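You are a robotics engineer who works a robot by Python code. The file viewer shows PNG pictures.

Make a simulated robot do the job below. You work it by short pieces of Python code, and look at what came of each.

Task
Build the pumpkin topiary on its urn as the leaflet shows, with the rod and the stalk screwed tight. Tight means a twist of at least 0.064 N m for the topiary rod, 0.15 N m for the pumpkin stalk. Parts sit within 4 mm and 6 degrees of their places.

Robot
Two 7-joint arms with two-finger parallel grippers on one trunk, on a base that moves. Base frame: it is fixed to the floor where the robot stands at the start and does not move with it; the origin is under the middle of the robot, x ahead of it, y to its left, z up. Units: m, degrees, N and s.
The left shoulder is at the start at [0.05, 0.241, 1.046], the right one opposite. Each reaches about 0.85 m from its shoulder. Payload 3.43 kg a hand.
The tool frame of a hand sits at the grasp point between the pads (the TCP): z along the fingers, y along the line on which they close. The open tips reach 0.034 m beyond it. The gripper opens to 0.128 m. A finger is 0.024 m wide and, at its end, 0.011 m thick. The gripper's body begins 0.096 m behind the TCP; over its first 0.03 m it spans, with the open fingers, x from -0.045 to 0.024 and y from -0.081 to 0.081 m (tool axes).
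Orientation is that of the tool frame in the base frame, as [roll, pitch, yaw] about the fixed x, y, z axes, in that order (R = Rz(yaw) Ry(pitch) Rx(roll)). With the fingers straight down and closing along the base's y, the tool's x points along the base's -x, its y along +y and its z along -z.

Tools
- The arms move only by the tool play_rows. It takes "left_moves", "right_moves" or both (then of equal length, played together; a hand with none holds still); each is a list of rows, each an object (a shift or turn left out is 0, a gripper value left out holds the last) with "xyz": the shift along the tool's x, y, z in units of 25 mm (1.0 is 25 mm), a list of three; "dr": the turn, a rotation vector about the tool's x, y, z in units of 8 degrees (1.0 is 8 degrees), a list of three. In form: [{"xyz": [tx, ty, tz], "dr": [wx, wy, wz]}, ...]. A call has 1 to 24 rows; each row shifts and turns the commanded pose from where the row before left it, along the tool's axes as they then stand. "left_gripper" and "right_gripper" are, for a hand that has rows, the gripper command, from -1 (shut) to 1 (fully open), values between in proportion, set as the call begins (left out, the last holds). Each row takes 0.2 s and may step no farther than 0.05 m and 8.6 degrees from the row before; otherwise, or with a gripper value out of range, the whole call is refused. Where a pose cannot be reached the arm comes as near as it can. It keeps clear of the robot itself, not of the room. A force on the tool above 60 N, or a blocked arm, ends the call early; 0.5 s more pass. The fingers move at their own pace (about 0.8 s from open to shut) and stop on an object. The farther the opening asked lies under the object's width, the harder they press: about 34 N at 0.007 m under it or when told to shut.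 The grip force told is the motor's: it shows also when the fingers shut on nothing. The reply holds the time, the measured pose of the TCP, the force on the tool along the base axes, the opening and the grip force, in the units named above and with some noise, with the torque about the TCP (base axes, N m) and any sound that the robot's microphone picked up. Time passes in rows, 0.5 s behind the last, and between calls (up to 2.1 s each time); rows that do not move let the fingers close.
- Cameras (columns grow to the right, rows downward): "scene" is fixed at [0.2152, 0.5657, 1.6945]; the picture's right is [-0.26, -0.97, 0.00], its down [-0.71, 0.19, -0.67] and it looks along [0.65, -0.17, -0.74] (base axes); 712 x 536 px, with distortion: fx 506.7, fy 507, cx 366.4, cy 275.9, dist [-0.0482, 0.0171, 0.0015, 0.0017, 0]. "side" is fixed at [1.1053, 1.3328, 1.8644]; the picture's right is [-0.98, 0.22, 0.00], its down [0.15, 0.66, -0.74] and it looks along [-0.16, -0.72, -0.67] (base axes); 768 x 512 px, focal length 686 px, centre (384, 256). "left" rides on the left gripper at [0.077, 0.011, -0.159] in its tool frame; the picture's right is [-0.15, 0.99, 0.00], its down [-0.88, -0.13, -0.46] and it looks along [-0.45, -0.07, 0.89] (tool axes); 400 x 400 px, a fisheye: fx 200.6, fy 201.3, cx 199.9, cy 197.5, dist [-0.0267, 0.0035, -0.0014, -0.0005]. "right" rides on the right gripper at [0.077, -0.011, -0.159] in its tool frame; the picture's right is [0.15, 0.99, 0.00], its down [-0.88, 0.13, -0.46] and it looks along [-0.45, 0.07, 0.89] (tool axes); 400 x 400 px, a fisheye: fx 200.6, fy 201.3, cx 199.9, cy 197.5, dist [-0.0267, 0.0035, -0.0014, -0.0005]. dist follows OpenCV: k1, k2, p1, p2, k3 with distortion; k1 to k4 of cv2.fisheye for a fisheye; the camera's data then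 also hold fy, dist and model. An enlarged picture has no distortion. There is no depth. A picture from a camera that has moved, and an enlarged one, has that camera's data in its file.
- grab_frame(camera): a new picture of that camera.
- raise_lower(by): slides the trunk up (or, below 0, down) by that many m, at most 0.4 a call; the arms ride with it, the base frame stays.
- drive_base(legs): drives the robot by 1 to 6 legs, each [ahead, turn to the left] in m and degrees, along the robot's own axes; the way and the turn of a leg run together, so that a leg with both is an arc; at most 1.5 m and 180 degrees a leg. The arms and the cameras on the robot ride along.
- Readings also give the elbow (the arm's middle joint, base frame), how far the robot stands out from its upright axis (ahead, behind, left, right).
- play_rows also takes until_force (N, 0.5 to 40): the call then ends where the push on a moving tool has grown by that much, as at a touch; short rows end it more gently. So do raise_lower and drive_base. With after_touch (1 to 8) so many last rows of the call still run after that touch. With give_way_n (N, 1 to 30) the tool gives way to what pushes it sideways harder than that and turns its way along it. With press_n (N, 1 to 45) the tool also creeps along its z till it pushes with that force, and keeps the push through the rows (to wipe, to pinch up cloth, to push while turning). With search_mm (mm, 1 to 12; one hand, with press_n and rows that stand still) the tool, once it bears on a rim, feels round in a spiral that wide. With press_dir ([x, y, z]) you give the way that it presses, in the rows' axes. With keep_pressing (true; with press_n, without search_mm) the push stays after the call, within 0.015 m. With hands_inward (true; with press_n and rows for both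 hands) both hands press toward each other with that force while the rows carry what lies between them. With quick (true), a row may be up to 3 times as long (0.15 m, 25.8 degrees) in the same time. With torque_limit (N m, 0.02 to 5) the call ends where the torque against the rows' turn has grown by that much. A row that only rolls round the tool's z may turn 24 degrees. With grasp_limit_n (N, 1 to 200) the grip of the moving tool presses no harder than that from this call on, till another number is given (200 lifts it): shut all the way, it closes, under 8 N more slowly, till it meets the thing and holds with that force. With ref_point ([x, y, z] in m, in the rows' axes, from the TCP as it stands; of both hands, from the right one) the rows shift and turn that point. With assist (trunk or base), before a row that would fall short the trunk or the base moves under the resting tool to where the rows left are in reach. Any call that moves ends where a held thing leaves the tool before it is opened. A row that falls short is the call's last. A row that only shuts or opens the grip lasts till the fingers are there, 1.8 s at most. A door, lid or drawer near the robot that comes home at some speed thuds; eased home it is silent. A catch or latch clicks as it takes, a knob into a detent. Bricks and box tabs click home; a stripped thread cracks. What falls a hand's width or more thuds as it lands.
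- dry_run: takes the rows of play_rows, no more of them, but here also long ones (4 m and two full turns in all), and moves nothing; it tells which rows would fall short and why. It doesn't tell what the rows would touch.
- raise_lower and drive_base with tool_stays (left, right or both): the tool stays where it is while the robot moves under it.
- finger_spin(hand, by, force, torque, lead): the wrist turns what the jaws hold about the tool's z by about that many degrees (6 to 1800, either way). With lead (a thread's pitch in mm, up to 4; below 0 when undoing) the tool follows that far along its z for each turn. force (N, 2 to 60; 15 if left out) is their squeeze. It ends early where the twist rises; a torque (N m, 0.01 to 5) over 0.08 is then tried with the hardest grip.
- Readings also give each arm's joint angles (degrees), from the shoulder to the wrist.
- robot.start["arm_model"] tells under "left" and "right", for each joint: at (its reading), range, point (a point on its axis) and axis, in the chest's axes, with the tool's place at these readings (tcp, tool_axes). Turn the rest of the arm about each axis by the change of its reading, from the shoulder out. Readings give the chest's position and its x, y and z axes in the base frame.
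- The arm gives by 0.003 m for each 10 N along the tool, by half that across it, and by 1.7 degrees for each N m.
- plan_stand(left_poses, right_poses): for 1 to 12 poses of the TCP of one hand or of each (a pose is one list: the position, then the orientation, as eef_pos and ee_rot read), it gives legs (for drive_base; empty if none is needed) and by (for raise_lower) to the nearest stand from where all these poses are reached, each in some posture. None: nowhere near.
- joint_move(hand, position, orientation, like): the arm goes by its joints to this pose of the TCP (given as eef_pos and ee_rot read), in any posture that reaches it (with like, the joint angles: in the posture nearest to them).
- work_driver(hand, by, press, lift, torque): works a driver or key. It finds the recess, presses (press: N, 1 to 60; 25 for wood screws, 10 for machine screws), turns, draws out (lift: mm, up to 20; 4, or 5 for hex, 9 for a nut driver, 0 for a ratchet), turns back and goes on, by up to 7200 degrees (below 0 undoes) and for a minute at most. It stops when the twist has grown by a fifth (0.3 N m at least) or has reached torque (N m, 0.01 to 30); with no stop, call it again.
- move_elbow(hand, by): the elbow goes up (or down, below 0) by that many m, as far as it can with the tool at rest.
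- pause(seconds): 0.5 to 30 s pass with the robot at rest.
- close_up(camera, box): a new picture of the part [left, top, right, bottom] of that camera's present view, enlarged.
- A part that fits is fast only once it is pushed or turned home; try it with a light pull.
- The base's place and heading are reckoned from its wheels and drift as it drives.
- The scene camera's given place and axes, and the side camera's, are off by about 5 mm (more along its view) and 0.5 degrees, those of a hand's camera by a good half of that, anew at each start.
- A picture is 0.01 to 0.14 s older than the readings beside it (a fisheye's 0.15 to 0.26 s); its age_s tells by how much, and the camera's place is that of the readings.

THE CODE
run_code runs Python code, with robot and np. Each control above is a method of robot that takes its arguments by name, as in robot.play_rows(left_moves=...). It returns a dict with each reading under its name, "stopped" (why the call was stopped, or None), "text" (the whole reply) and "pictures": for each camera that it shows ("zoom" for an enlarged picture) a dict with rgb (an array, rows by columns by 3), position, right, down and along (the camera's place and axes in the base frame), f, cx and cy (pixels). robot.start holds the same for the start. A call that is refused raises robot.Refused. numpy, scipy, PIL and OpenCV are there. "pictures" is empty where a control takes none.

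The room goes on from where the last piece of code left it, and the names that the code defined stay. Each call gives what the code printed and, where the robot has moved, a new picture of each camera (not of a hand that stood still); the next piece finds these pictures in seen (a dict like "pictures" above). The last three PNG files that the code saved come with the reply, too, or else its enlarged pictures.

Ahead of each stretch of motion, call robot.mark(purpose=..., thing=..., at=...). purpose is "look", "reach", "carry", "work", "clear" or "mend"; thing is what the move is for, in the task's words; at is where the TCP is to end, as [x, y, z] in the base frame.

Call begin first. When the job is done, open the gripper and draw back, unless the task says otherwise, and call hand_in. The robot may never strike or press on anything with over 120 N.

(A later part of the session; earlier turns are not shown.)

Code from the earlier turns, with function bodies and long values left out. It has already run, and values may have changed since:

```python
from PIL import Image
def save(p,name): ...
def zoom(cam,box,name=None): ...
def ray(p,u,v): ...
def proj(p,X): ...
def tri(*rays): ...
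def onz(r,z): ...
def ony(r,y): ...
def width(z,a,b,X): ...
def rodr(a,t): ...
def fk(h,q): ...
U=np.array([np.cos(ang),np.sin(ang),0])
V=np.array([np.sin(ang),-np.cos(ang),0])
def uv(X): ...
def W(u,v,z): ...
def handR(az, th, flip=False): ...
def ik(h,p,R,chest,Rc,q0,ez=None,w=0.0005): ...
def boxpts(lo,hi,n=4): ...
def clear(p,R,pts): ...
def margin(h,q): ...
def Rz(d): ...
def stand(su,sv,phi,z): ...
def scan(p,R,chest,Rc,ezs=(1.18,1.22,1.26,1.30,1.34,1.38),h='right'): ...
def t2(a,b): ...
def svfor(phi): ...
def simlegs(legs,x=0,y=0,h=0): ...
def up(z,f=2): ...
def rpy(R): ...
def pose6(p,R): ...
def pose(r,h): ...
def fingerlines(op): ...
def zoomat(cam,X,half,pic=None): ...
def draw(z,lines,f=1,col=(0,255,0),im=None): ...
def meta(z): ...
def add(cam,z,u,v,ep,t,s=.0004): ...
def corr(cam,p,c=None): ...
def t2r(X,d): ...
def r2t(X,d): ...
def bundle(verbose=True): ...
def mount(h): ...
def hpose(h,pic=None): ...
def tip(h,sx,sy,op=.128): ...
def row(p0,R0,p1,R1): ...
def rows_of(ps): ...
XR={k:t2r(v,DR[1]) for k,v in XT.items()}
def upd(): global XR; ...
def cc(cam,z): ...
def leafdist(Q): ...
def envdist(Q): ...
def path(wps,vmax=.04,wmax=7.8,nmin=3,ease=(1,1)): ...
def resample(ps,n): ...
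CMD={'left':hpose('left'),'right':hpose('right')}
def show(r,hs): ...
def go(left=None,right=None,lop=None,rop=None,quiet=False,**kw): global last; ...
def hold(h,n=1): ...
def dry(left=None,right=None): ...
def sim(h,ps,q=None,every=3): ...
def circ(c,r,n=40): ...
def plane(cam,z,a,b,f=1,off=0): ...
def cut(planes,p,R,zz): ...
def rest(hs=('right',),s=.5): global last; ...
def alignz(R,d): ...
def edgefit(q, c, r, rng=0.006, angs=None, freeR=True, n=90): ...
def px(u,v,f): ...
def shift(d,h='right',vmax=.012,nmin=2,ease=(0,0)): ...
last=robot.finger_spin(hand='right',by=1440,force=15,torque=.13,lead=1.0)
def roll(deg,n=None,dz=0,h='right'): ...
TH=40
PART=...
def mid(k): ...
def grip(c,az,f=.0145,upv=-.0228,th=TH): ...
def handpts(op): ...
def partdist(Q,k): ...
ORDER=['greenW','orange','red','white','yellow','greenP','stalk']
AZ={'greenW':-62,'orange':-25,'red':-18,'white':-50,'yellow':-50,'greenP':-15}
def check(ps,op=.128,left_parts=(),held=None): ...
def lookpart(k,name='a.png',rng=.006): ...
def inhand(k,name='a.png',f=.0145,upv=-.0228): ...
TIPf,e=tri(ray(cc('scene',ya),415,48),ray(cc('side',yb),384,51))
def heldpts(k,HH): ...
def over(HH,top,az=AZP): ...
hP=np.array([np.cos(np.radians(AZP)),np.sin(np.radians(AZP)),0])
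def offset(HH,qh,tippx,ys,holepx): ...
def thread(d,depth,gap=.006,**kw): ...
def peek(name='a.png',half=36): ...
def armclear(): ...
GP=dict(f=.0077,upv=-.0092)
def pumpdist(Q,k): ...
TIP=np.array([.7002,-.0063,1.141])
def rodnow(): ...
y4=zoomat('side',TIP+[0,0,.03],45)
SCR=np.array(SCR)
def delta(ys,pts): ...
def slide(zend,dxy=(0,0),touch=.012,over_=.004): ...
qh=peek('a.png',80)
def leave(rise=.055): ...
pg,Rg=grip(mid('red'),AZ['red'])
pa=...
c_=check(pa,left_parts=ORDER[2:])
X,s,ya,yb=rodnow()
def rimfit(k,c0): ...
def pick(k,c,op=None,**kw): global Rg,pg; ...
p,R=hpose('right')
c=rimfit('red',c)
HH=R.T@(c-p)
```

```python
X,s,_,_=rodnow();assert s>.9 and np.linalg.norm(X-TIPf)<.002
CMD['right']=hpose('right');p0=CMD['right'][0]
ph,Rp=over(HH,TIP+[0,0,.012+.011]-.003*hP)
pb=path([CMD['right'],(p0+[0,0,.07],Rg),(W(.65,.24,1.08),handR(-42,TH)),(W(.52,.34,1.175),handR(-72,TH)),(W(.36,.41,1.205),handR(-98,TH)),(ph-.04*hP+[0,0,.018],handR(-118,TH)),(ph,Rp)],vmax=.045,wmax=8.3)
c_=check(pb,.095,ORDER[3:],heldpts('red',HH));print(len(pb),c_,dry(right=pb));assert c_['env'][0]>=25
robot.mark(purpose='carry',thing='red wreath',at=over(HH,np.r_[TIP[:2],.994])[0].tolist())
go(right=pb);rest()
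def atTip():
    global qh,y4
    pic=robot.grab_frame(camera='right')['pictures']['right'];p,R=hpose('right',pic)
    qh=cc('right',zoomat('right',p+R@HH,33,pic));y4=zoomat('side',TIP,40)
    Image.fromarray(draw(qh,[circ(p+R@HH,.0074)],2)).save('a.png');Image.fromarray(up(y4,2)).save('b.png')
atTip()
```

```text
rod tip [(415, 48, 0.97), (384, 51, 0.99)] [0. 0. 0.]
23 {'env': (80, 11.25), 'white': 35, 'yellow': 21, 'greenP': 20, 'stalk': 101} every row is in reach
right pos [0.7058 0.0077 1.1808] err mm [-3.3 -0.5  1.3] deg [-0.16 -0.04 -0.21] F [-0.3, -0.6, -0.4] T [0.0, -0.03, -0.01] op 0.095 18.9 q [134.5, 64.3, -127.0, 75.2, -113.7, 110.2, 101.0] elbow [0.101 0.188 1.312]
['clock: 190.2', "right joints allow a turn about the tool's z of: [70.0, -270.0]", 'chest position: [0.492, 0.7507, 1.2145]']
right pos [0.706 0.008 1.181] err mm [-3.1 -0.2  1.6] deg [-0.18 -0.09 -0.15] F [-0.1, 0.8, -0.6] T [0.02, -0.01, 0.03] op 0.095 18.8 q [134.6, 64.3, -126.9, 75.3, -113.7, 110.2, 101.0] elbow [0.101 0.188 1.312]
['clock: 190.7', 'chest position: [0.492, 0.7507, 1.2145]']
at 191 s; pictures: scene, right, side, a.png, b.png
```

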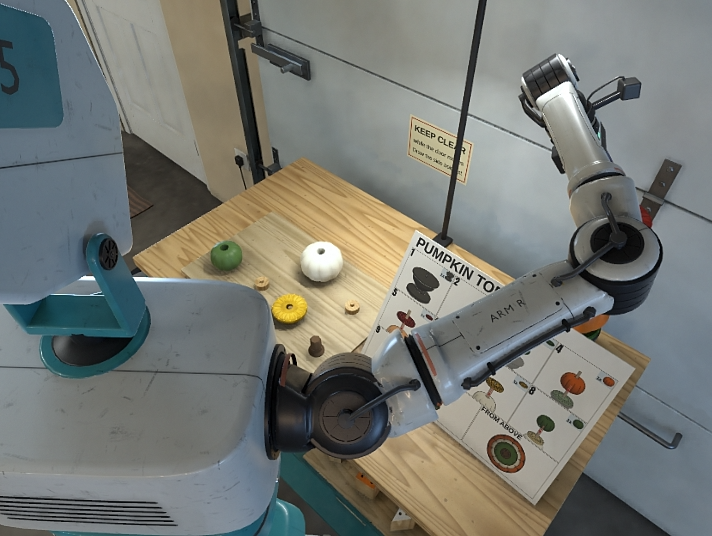

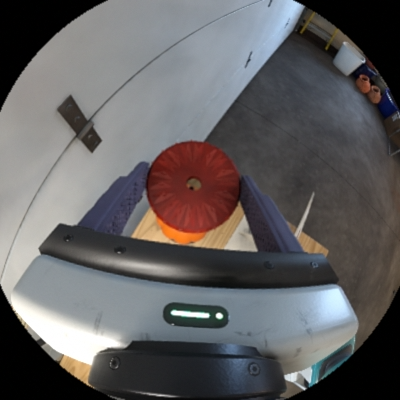

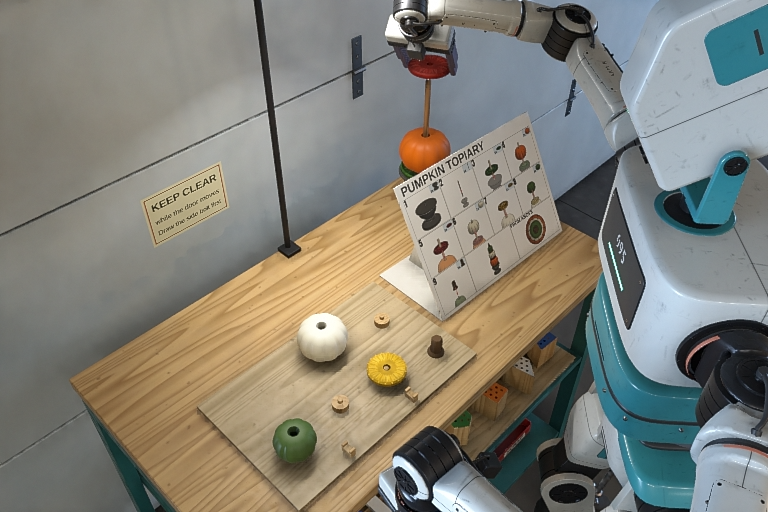

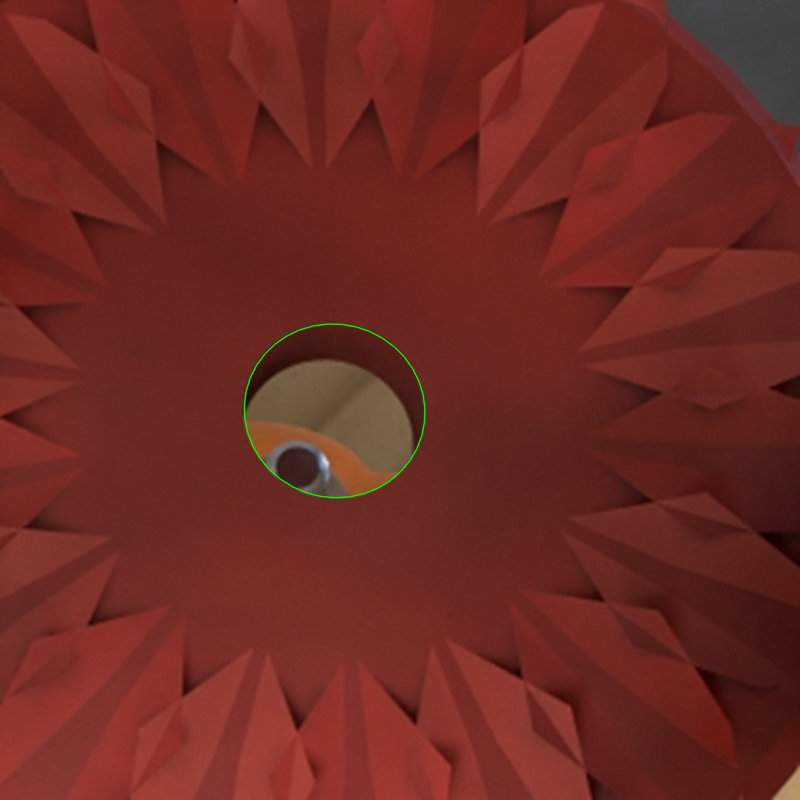

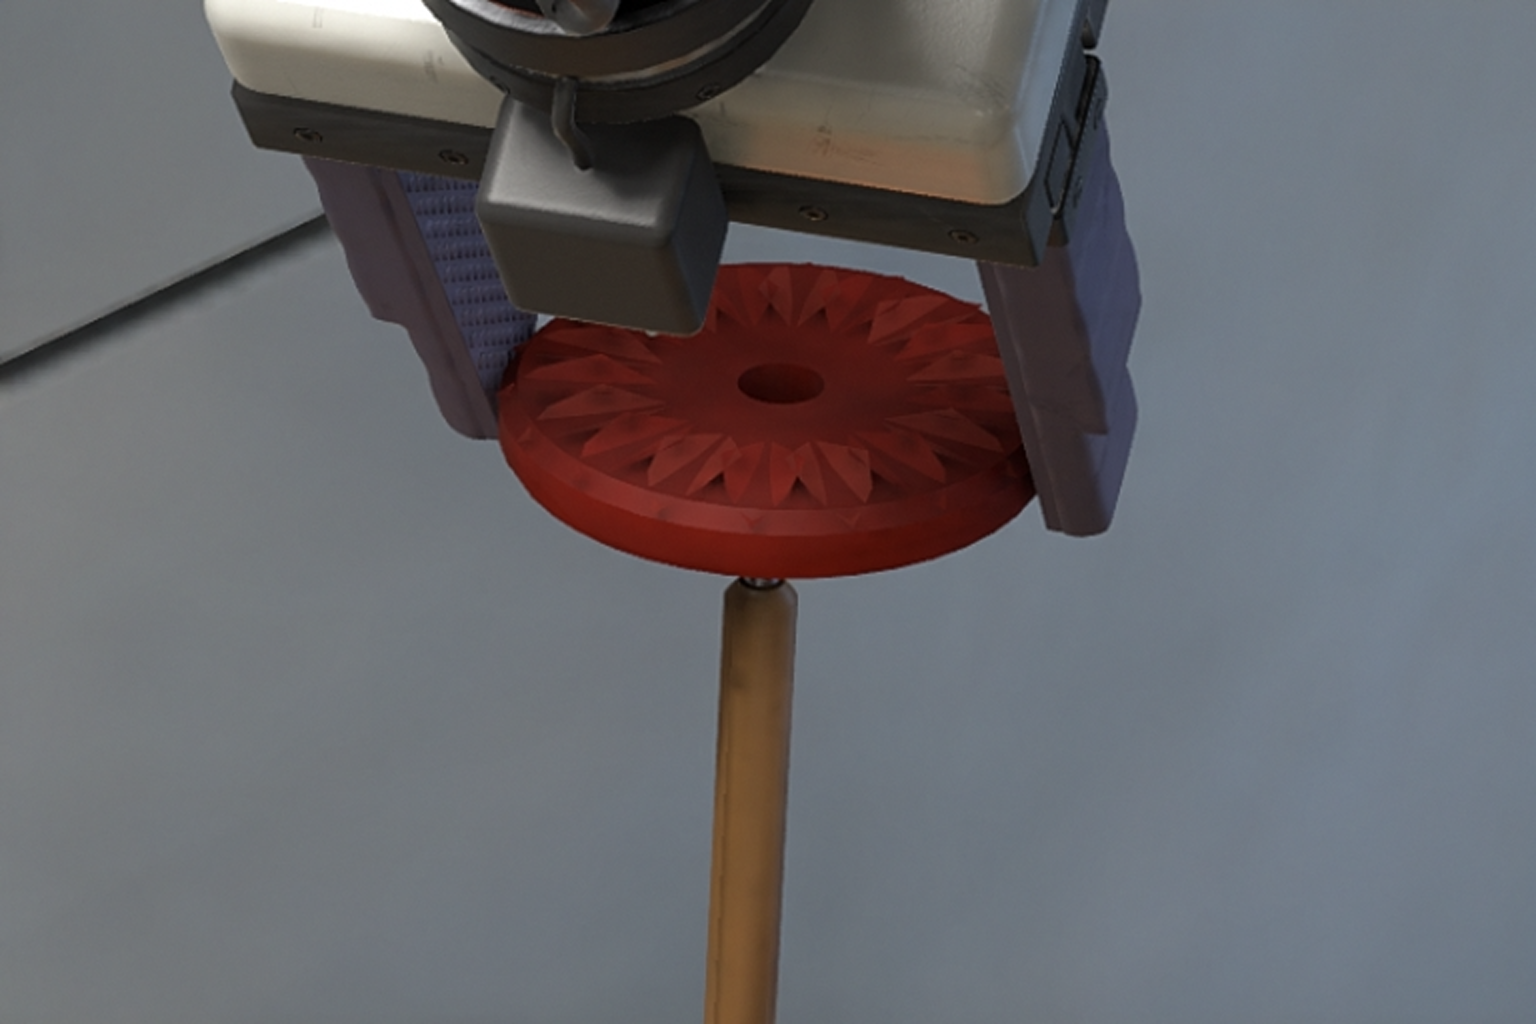

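```python
d=offset(HH,qh,px(298,468,2),y4,px(781,383,2));assert np.linalg.norm(d[:2])<.006
thread(d-.0004*hP,.048);assert not last['stopped']
qh=peek('b.png')
assert np.linalg.norm(last['right_ft_force'])<4
slide(.9811+.012-(Rp@HH)[2],(0,.0008))
qh=peek('a.png',70)
```

```text
true-reading [-3.4  0.4 -1.6] res 0.35 tip-hole [  0.9  -2.1 -23.3]
right pos [0.7081 0.0079 1.1501] err mm [-2.1  1.4 18.6] deg [-0.19 -0.18 -0.06] F [0.1, -1.7, -0.3] T [-0.02, -0.01, -0.01] op 0.095 19.4 q [131.3, 65.9, -126.8, 77.3, -114.1, 107.9, 103.9] elbow [0.097 0.194 1.298]
['clock: 193.1', "right joints allow a turn about the tool's z of: [70.0, -270.0]", 'chest position: [0.4919, 0.7506, 1.2144]', "stopped in row 10 (right hand): the force on the tool changed by as much as was asked; the commanded pose now lies on the row's line, as far along as the tool got"]
Traceback (most recent call last):
  File "code69", line 3, in <module>
    thread(d-.0004*hP,.048);assert not last['stopped']
                                   ^^^^^^^^^^^^^^^^^^^
AssertionError
at 193 s; pictures: scene, right, side
```

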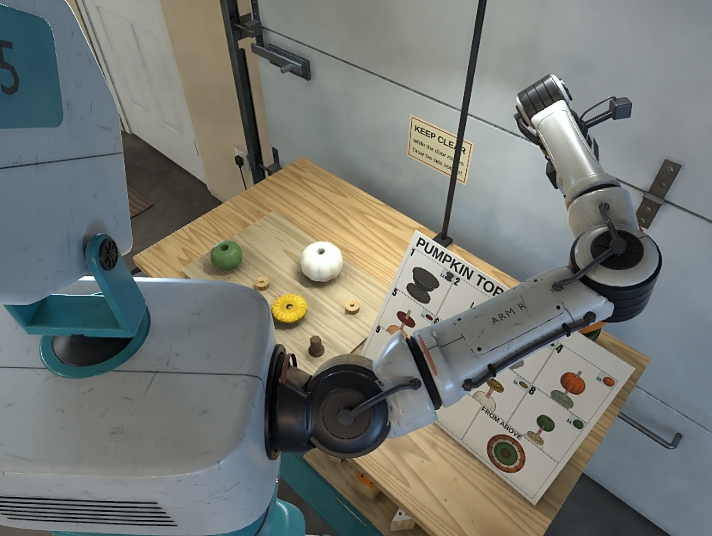

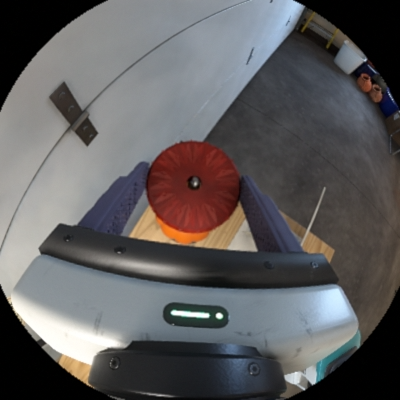

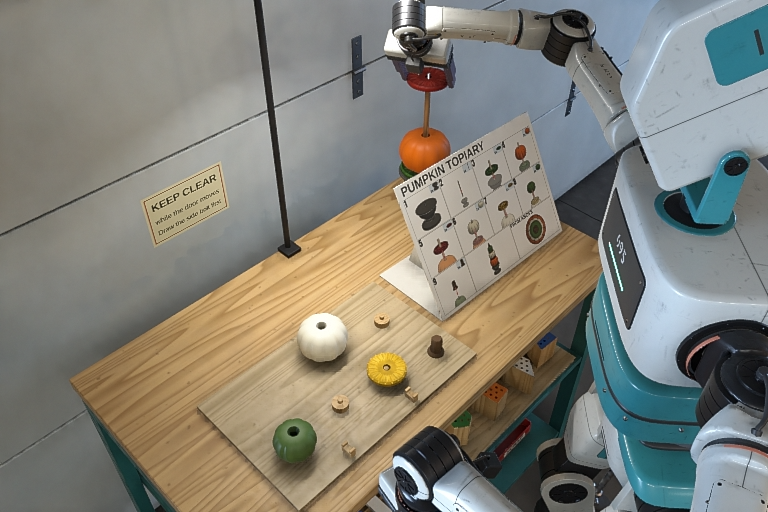

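```python
rest();print(last['right_mean force']);atTip()
```

```text
right pos [0.7082 0.0079 1.1501] err mm [ 0. -0.  0.] deg [-0.02  0.02 -0.01] F [-0.9, -0.8, 0.2] T [-0.06, -0.01, -0.04] op 0.095 18.6 q [131.3, 65.9, -126.8, 77.3, -114.1, 107.9, 103.9] elbow [0.097 0.193 1.3  ]
['clock: 193.7', 'chest position: [0.4919, 0.7506, 1.2145]']
[-0.77, -0.58, 0.07]
at 194 s; pictures: scene, side, a.png, b.png
```

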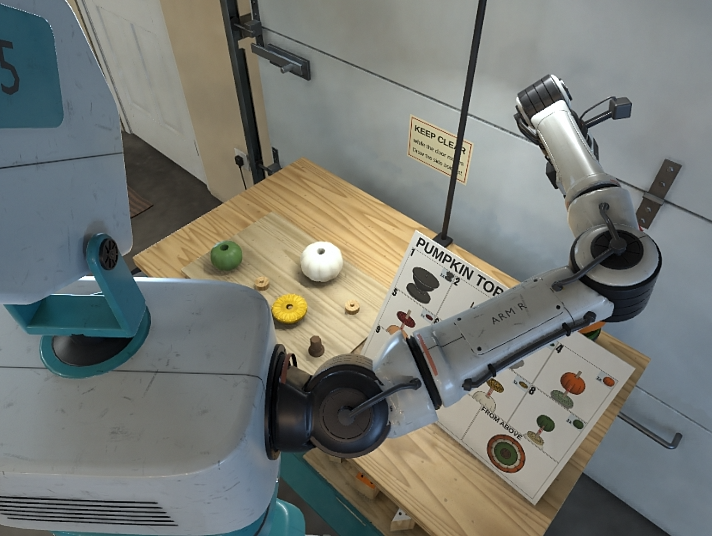

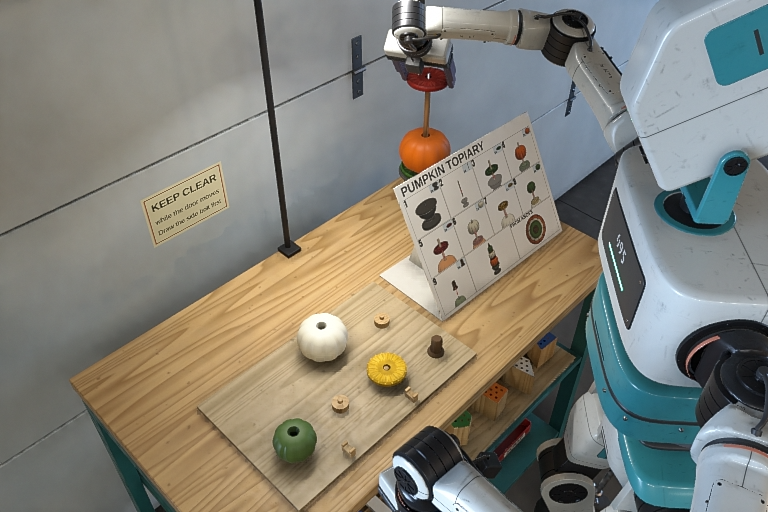

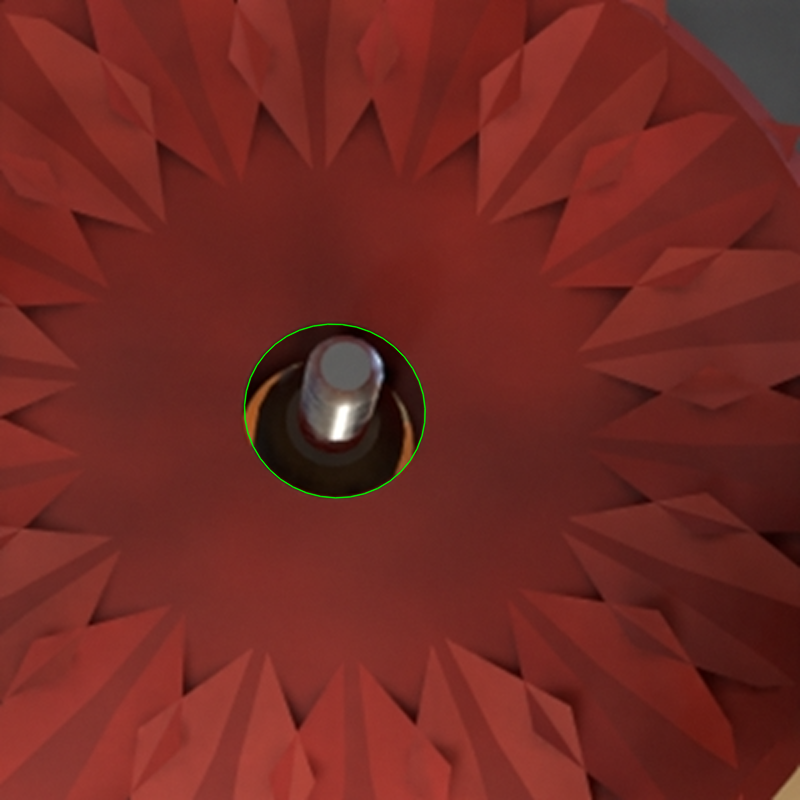

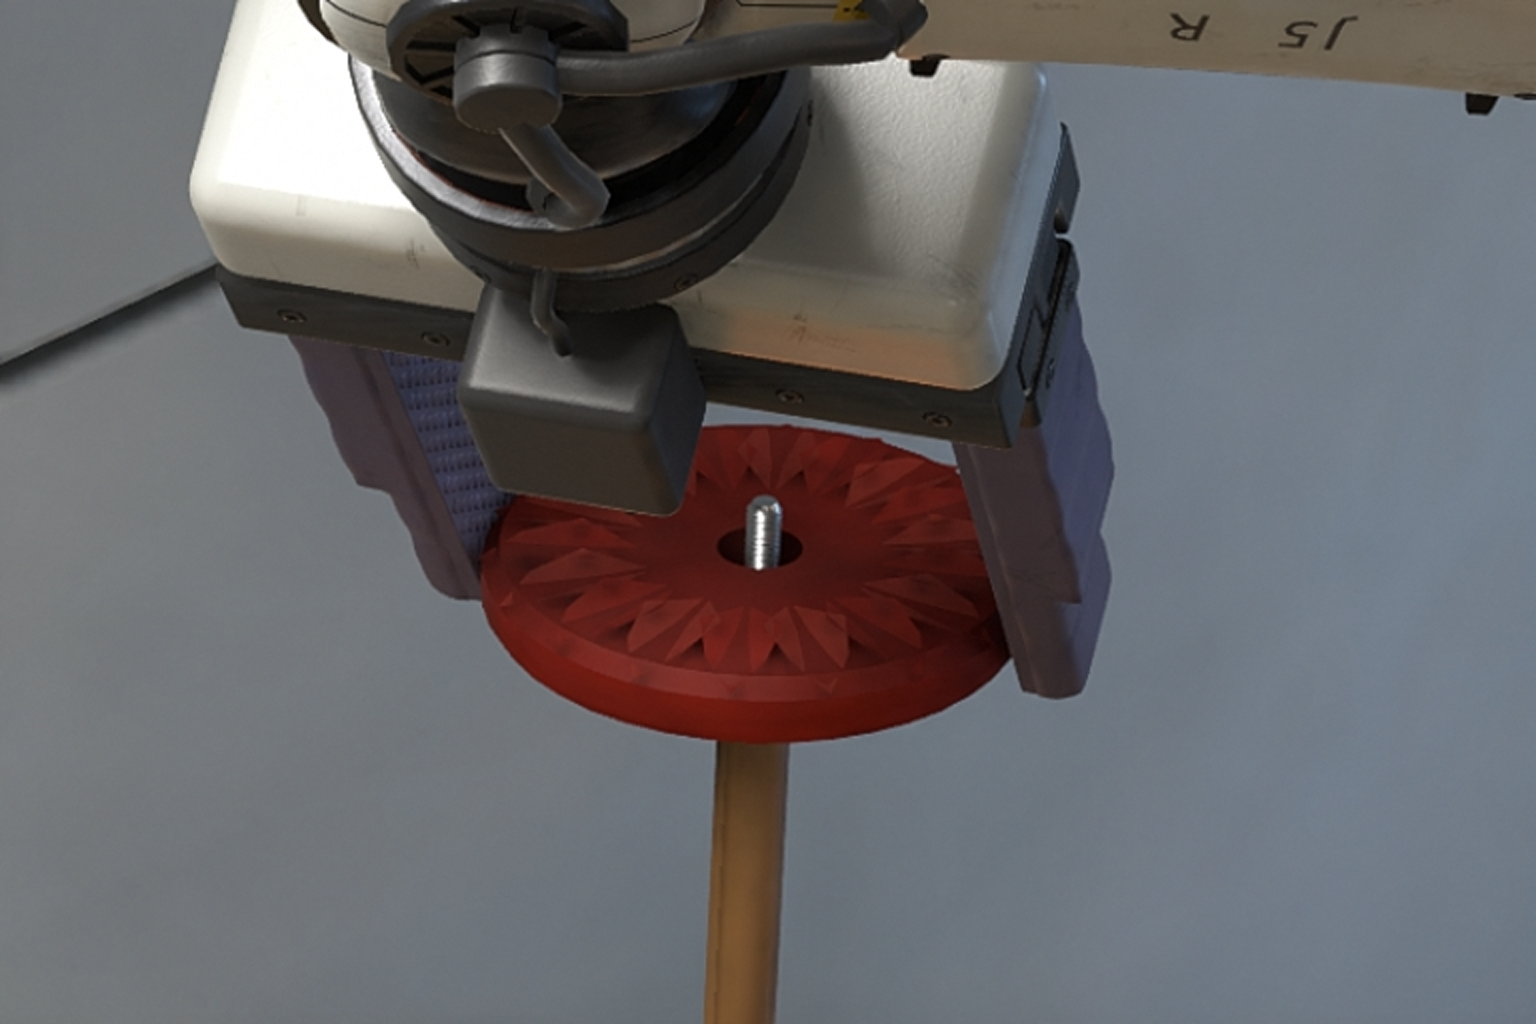

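```python
d=offset(HH,qh,px(346,365,2),y4,px(760,548,2));assert np.linalg.norm(d[:2])<.003
thread(d+.0003*hP,.018,gap=.0003);assert not last['stopped']
qh=peek('b.png')
assert np.linalg.norm(last['right_ft_force'])<4
slide(.9811+.012-(Rp@HH)[2]+.001,(0,.0008))
qh=peek('a.png',70)
```

```text
true-reading [-3.7 -0.5 -1.6] res 0.43 tip-hole [-1.  -1.   7.7]
right pos [0.7084 0.0059 1.1335] err mm [ 1.4 -0.7  1.4] deg [-0.02  0.12  0.07] F [0.2, 0.1, -0.7] T [0.0, 0.01, -0.01] op 0.095 18.8 q [129.5, 67.0, -127.0, 78.6, -114.4, 106.4, 105.5] elbow [0.093 0.191 1.293]
['clock: 195.2', "right joints allow a turn about the tool's z of: [70.0, -280.0]", 'chest position: [0.492, 0.7507, 1.2145]']
right pos [0.7057 0.0052 1.0204] err mm [-1.3 -2.2  0.2] deg [ 0.01  0.13 -0.06] F [0.4, 0.2, 0.2] T [-0.01, 0.01, 0.02] op 0.095 19.2 q [116.0, 69.4, -128.0, 81.6, -115.5, 95.1, 115.6] elbow [0.092 0.2   1.257]
['clock: 197.1', "right joints allow a turn about the tool's z of: [60.0, -290.0]", 'chest position: [0.492, 0.7507, 1.2145]']
right pos [0.7073 0.0059 1.0095] err mm [ 0.3 -1.5  5.3] deg [-0.02  0.13 -0.13] F [-0.5, 0.4, 0.4] T [-0.02, 0.02, -0.01] op 0.095 19.2 q [111.1, 70.1, -122.7, 81.6, -117.4, 95.7, 115.8] elbow [0.092 0.201 1.248]
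['clock: 198.9', "right joints allow a turn about the tool's z of: [60.0, -290.0]", 'chest position: [0.492, 0.7509, 1.2141]', "stopped in row 6 (right hand): the force on the tool changed by as much as was asked; the commanded pose now lies on the row's line, as far along as the tool got"]
[ 52.  90.  97. 151.]
at 199 s; pictures: scene, right, side, b.png, a.png
```

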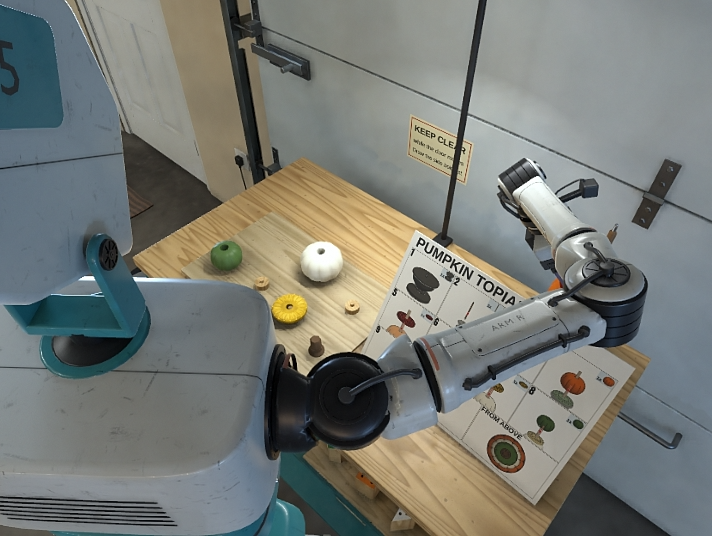

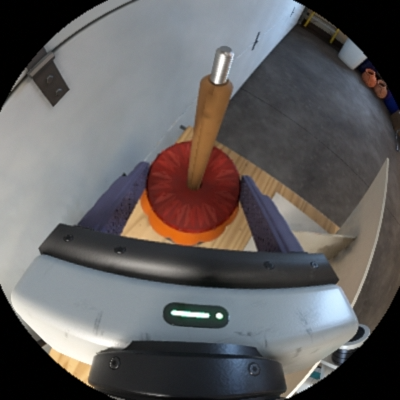

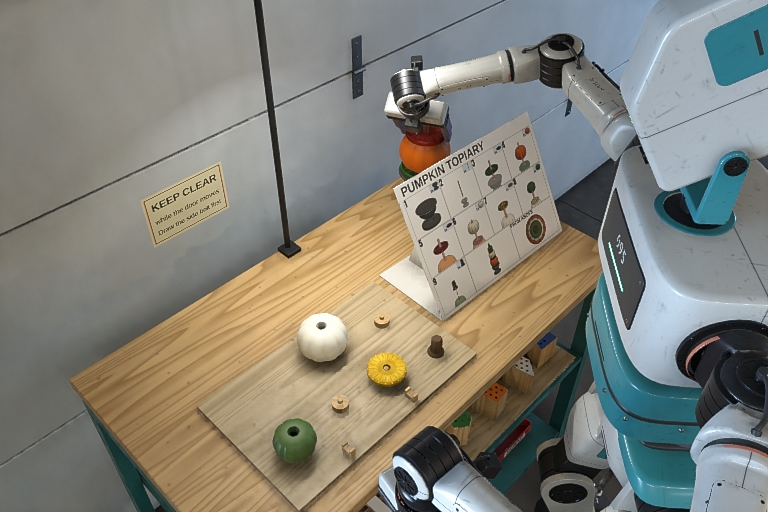

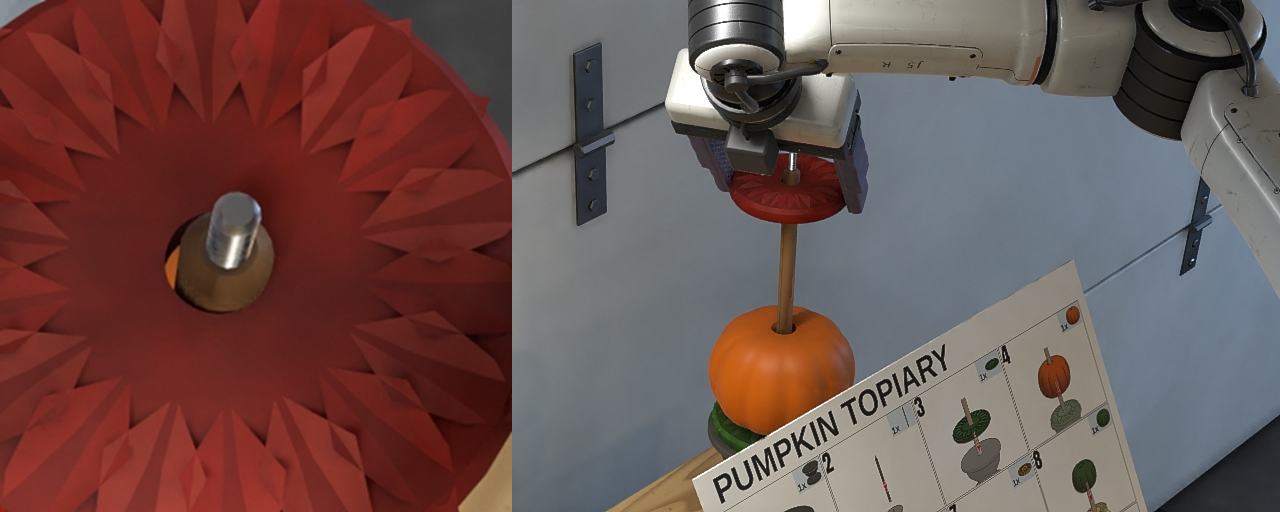

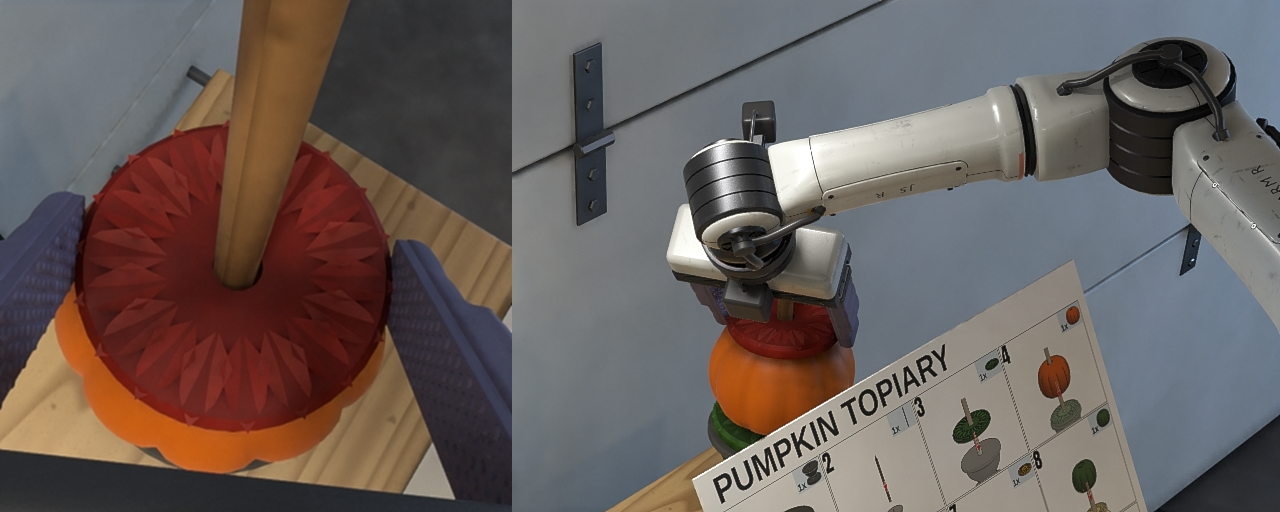

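```python
robot.mark(purpose='clear',thing='red wreath',at=leave(.035)[2][0].tolist())
go(right=hold('right',1),rop=.122);CMD['right']=hpose('right')
pg,Rg=grip(mid('white'),AZ['white'],**GP)
pa=path(leave(.035)+[(W(.56,.33,1.14),handR(-70,TH)),(pg+[0,0,.15]-.01*U,handR(-52,TH)),(pg+[0,0,.072],Rg)],vmax=.045,wmax=8.3)
c_=check(pa,.122,left_parts=ORDER[3:]);print(len(pa),c_,dry(right=pa));assert c_['env'][0]>=25
robot.mark(purpose='reach',thing='white pumpkin',at=pg.tolist())
go(right=pa);rest()
c=lookpart('white')
X,s,ya,yb=rodnow();Image.fromarray(np.hstack([ya['rgb'][:512],yb['rgb']])).save('c.png')
```

```text
right pos [0.7072 0.0059 1.0095] err mm [-0.1  0.   0. ] deg [ 0.    0.01 -0.  ] F [-0.9, 0.3, 0.0] T [0.03, 0.0, 0.03] op 0.1219 0.1 q [111.1, 70.1, -122.8, 81.6, -117.4, 95.7, 115.8] elbow [0.092 0.201 1.248]
['clock: 199.4', "right joints allow a turn about the tool's z of: [60.0, -290.0]", 'chest position: [0.492, 0.7508, 1.2141]']
21 {'env': (53, 0.0), 'white': 18, 'yellow': 123, 'greenP': 127, 'stalk': 157} every row is in reach
right pos [1.0228 0.4382 0.9222] err mm [-0.3  0.7 -0.1] deg [-0.31 -0.06 -0.18] F [0.5, 0.2, 0.1] T [-0.04, -0.01, 0.0] op 0.1219 0.1 q [94.3, 15.7, -116.8, 86.9, -124.0, 78.2, 115.3] elbow [0.379 0.202 1.229]
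['clock: 203.7', "right joints allow a turn about the tool's z of: [80.0, -290.0]", 'chest position: [0.492, 0.7508, 1.2146]']
right pos [1.0225 0.438  0.922 ] err mm [-0.7  0.5 -0.4] deg [-0.23 -0.05 -0.13] F [-0.1, -0.1, 0.1] T [-0.02, 0.01, -0.02] op 0.1219 0.1 q [94.4, 15.8, -116.8, 87.0, -124.0, 78.1, 115.2] elbow [0.379 0.202 1.229]
['clock: 204.2', 'chest position: [0.492, 0.7508, 1.2145]']
white hole [1.0319 0.4319 0.8757] d [3.8 0.3 0. ] r 0.0094 0.6222222222222222
rod tip [(415, 48, 0.98), (384, 51, 0.99)] [0. 0. 0.]
at 204 s; pictures: scene, right, side, a.png, c.png
```

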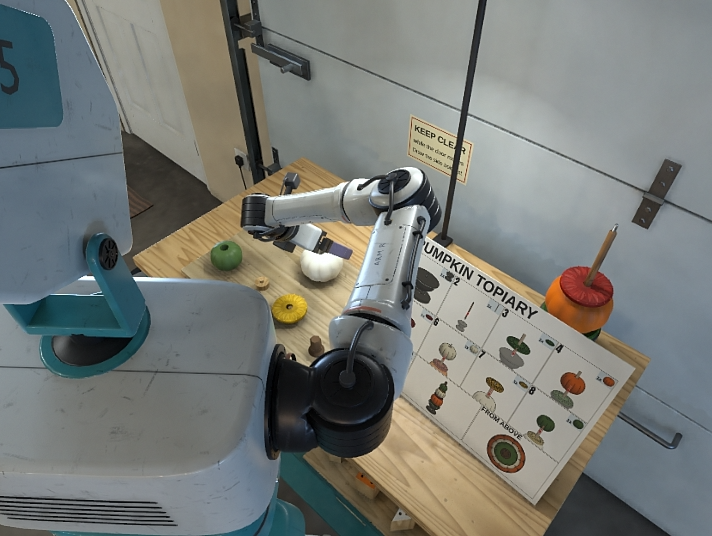

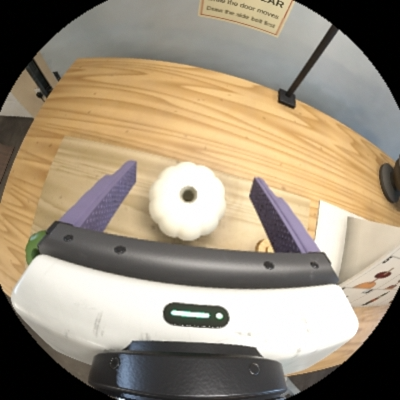

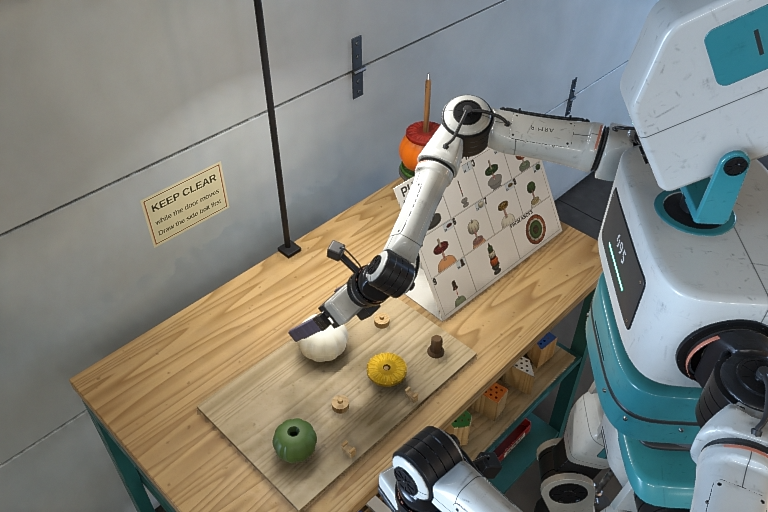

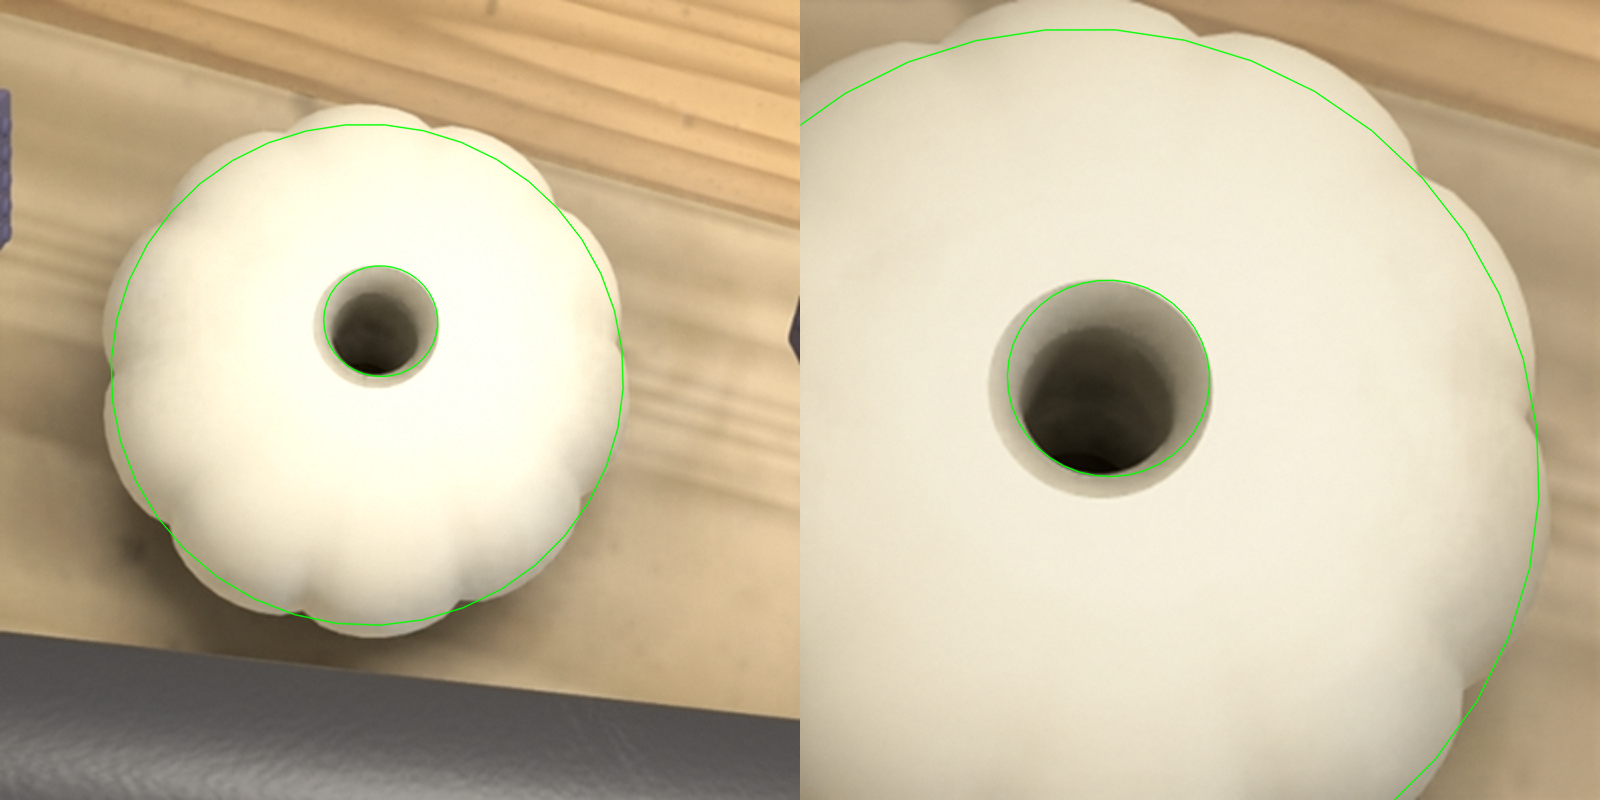

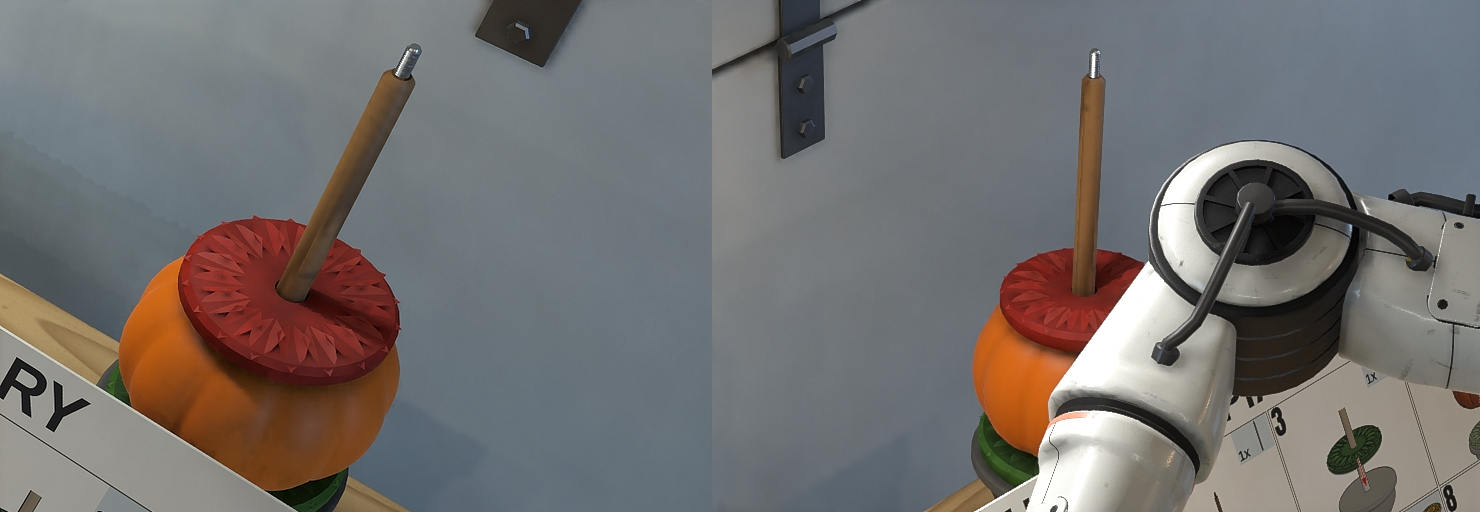

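```python
hk=np.array([np.cos(np.radians(AZ['white'])),np.sin(np.radians(AZ['white'])),0]);c=c-.0007*Rg[:,1]-.001*hk
pick('white',c,**GP)
go(right=hold('right',1),rop=0,grasp_limit_n=25)
p,R=hpose('right');upv=XR['white'][2]-PART['white']['half']-p[2]
HH,qh,c2=inhand('white',f=GP['f'],upv=upv)
```

```text
right pos [1.0279 0.44   0.8505] err mm [1.  1.  0.1] deg [0.03 0.08 0.5 ] F [0.0, 1.1, 0.6] T [0.0, -0.02, 0.02] op 0.1219 0.0 q [86.8, 12.1, -120.7, 79.2, -128.7, 72.3, 117.8] elbow [0.397 0.192 1.188]
['clock: 205.8', "right joints allow a turn about the tool's z of: [80.0, -300.0]", 'chest position: [0.492, 0.7499, 1.2134]']
right pos [1.0275 0.4406 0.8499] err mm [ 0.6  1.6 -0.5] deg [0.18 0.02 0.42] F [0.2, -0.7, -0.3] T [0.03, 0.01, -0.02] op 0.0967 22.2 q [86.8, 12.2, -120.6, 79.5, -128.8, 72.3, 118.0] elbow [0.397 0.192 1.188]
['clock: 207.2', "right joints allow a turn about the tool's z of: [80.0, -300.0]", 'chest position: [0.4919, 0.7499, 1.2134]']
white hole in hand f,y 6.7 -0.4 r 0.0103 0.7666666666666667 world [1.0321 0.4357 0.8757]
at 207 s; pictures: scene, right, side, a.png
```

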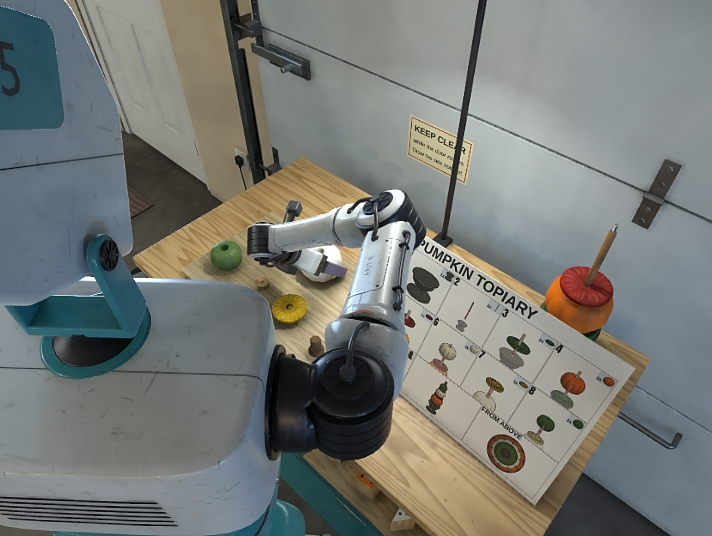

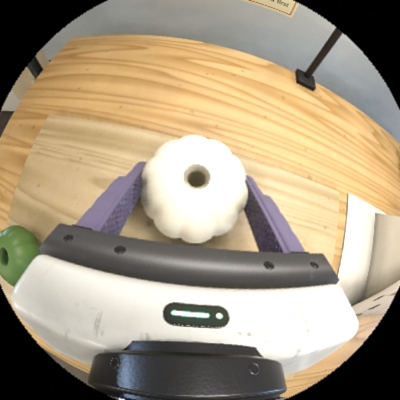

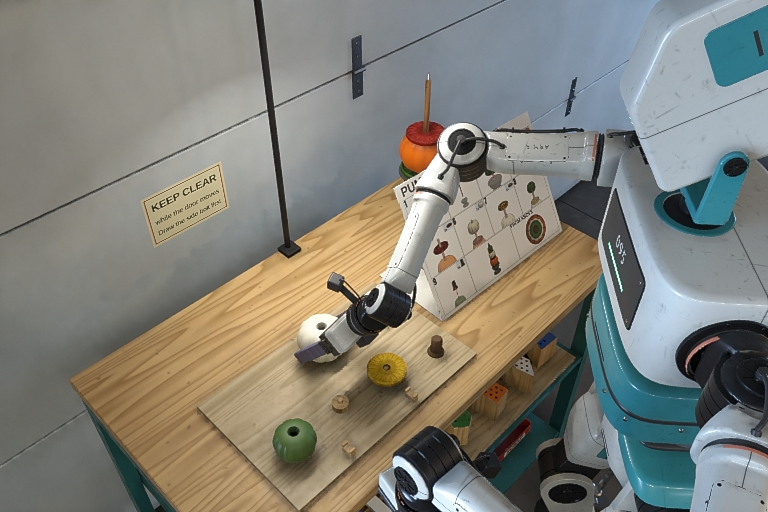

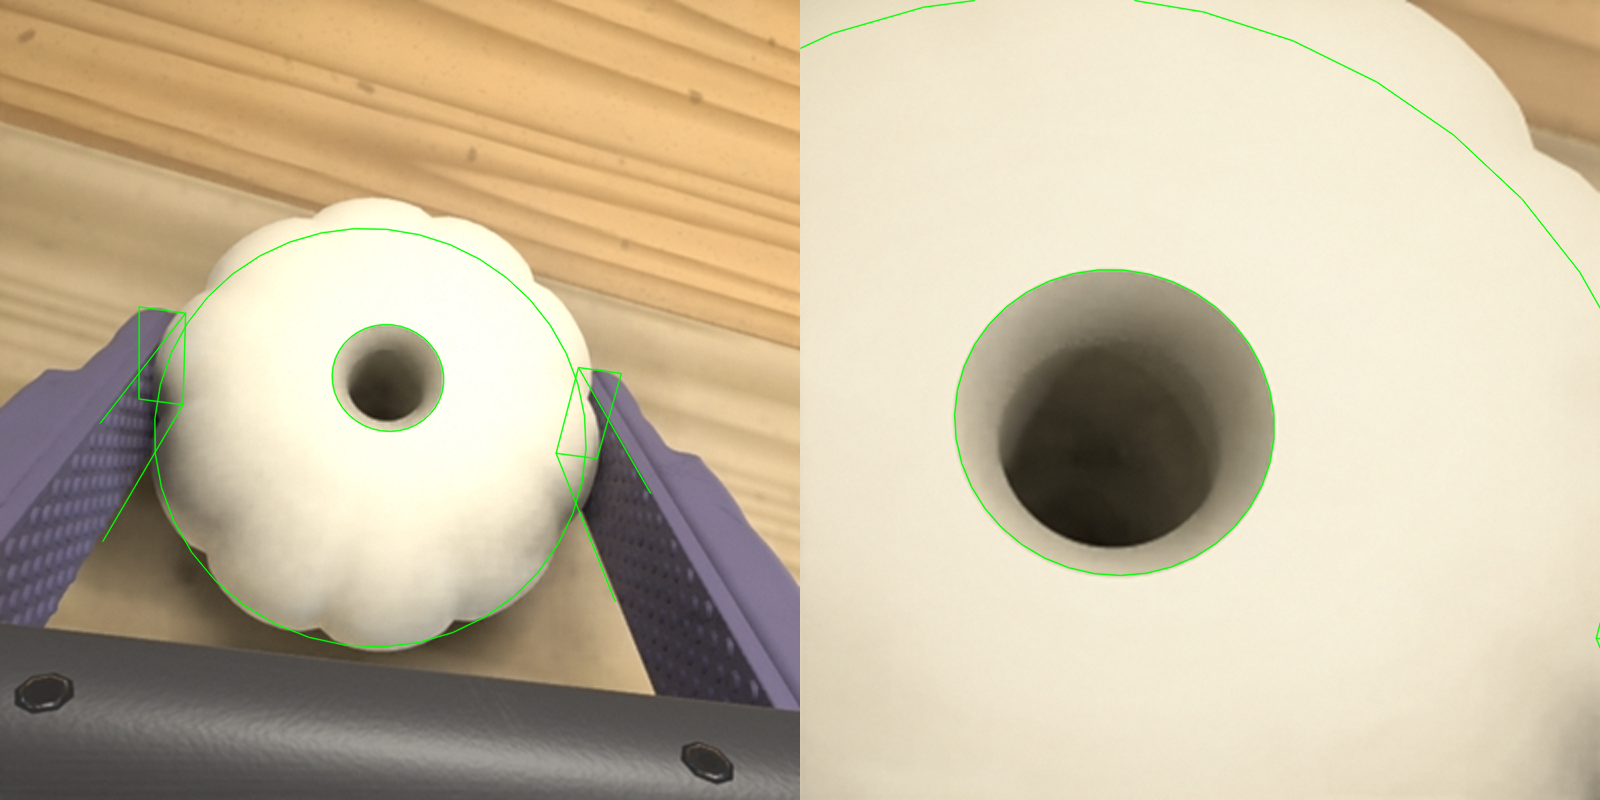

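```python
TIP=np.array([.7000,-.0058,1.141]);dl=np.array([-.0037,.0001,-.001])
CMD['right']=hpose('right');p0=CMD['right'][0]
ph,Rp=over(HH,TIP+[0,0,.069+.012])
pb=path([CMD['right'],(p0+[0,0,.08],Rg),(W(.62,.31,1.09),handR(-60,TH)),(W(.51,.35,1.19),handR(-78,TH)),(W(.36,.41,1.222),handR(-98,TH)),(ph-.04*hP+[0,0,.016],handR(-118,TH)),(ph,Rp)],vmax=.045,wmax=8.3)
c_=check(pb,.097,ORDER[4:],heldpts('white',HH));print(len(pb),c_,dry(right=pb));assert c_['env'][0]>=25
robot.mark(purpose='carry',thing='white pumpkin',at=over(HH,np.r_[TIP[:2],1.062])[0].tolist())
go(right=pb);rest()
HH2,qh,c=inhand('white',f=GP['f'],upv=upv);p,R=hpose('right');c=p+R@HH;print(HH2-HH,TIP-c)
y4=zoomat('side',TIP+[0,0,.03],45)
Image.fromarray(draw(cc('side',y4),[circ(c+dl-[0,0,.0345],.0487),np.array([TIPf+[0,0,.1],TIPf-[0,0,.1]])]+[circ(p+R@s_+dl,.001) for s_ in SCR],2)).save('b.png')
```

```text
21 {'env': (86, 9.5), 'yellow': 57, 'greenP': 91, 'stalk': 107} every row is in reach
right pos [ 0.701  -0.0001  1.1993] err mm [-2.2 -0.2  3.1] deg [-0.02  0.28  0.04] F [0.6, 0.3, -0.7] T [-0.02, 0.03, 0.0] op 0.0967 22.6 q [138.3, 63.0, -130.3, 72.6, -112.6, 109.9, 97.6] elbow [0.101 0.186 1.319]
['clock: 211.8', "right joints allow a turn about the tool's z of: [70.0, -270.0]", 'chest position: [0.4921, 0.7499, 1.2136]']
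right pos [ 0.7011 -0.0002  1.1991] err mm [-2.1 -0.2  2.9] deg [-0.03  0.29  0.09] F [-0.5, -0.4, -0.3] T [0.01, -0.01, 0.02] op 0.0967 22.3 q [138.3, 63.0, -130.3, 72.6, -112.6, 109.9, 97.6] elbow [0.101 0.186 1.319]
['clock: 212.3', 'chest position: [0.492, 0.7499, 1.2136]']
white hole in hand f,y 7.5 -0.0 r 0.0096 0.7 world [ 0.6972 -0.0066  1.2249]
[0.0007 0.0004 0.0006] [ 0.002   0.0002 -0.0839]
at 212 s; pictures: scene, right, side, a.png, b.png
```

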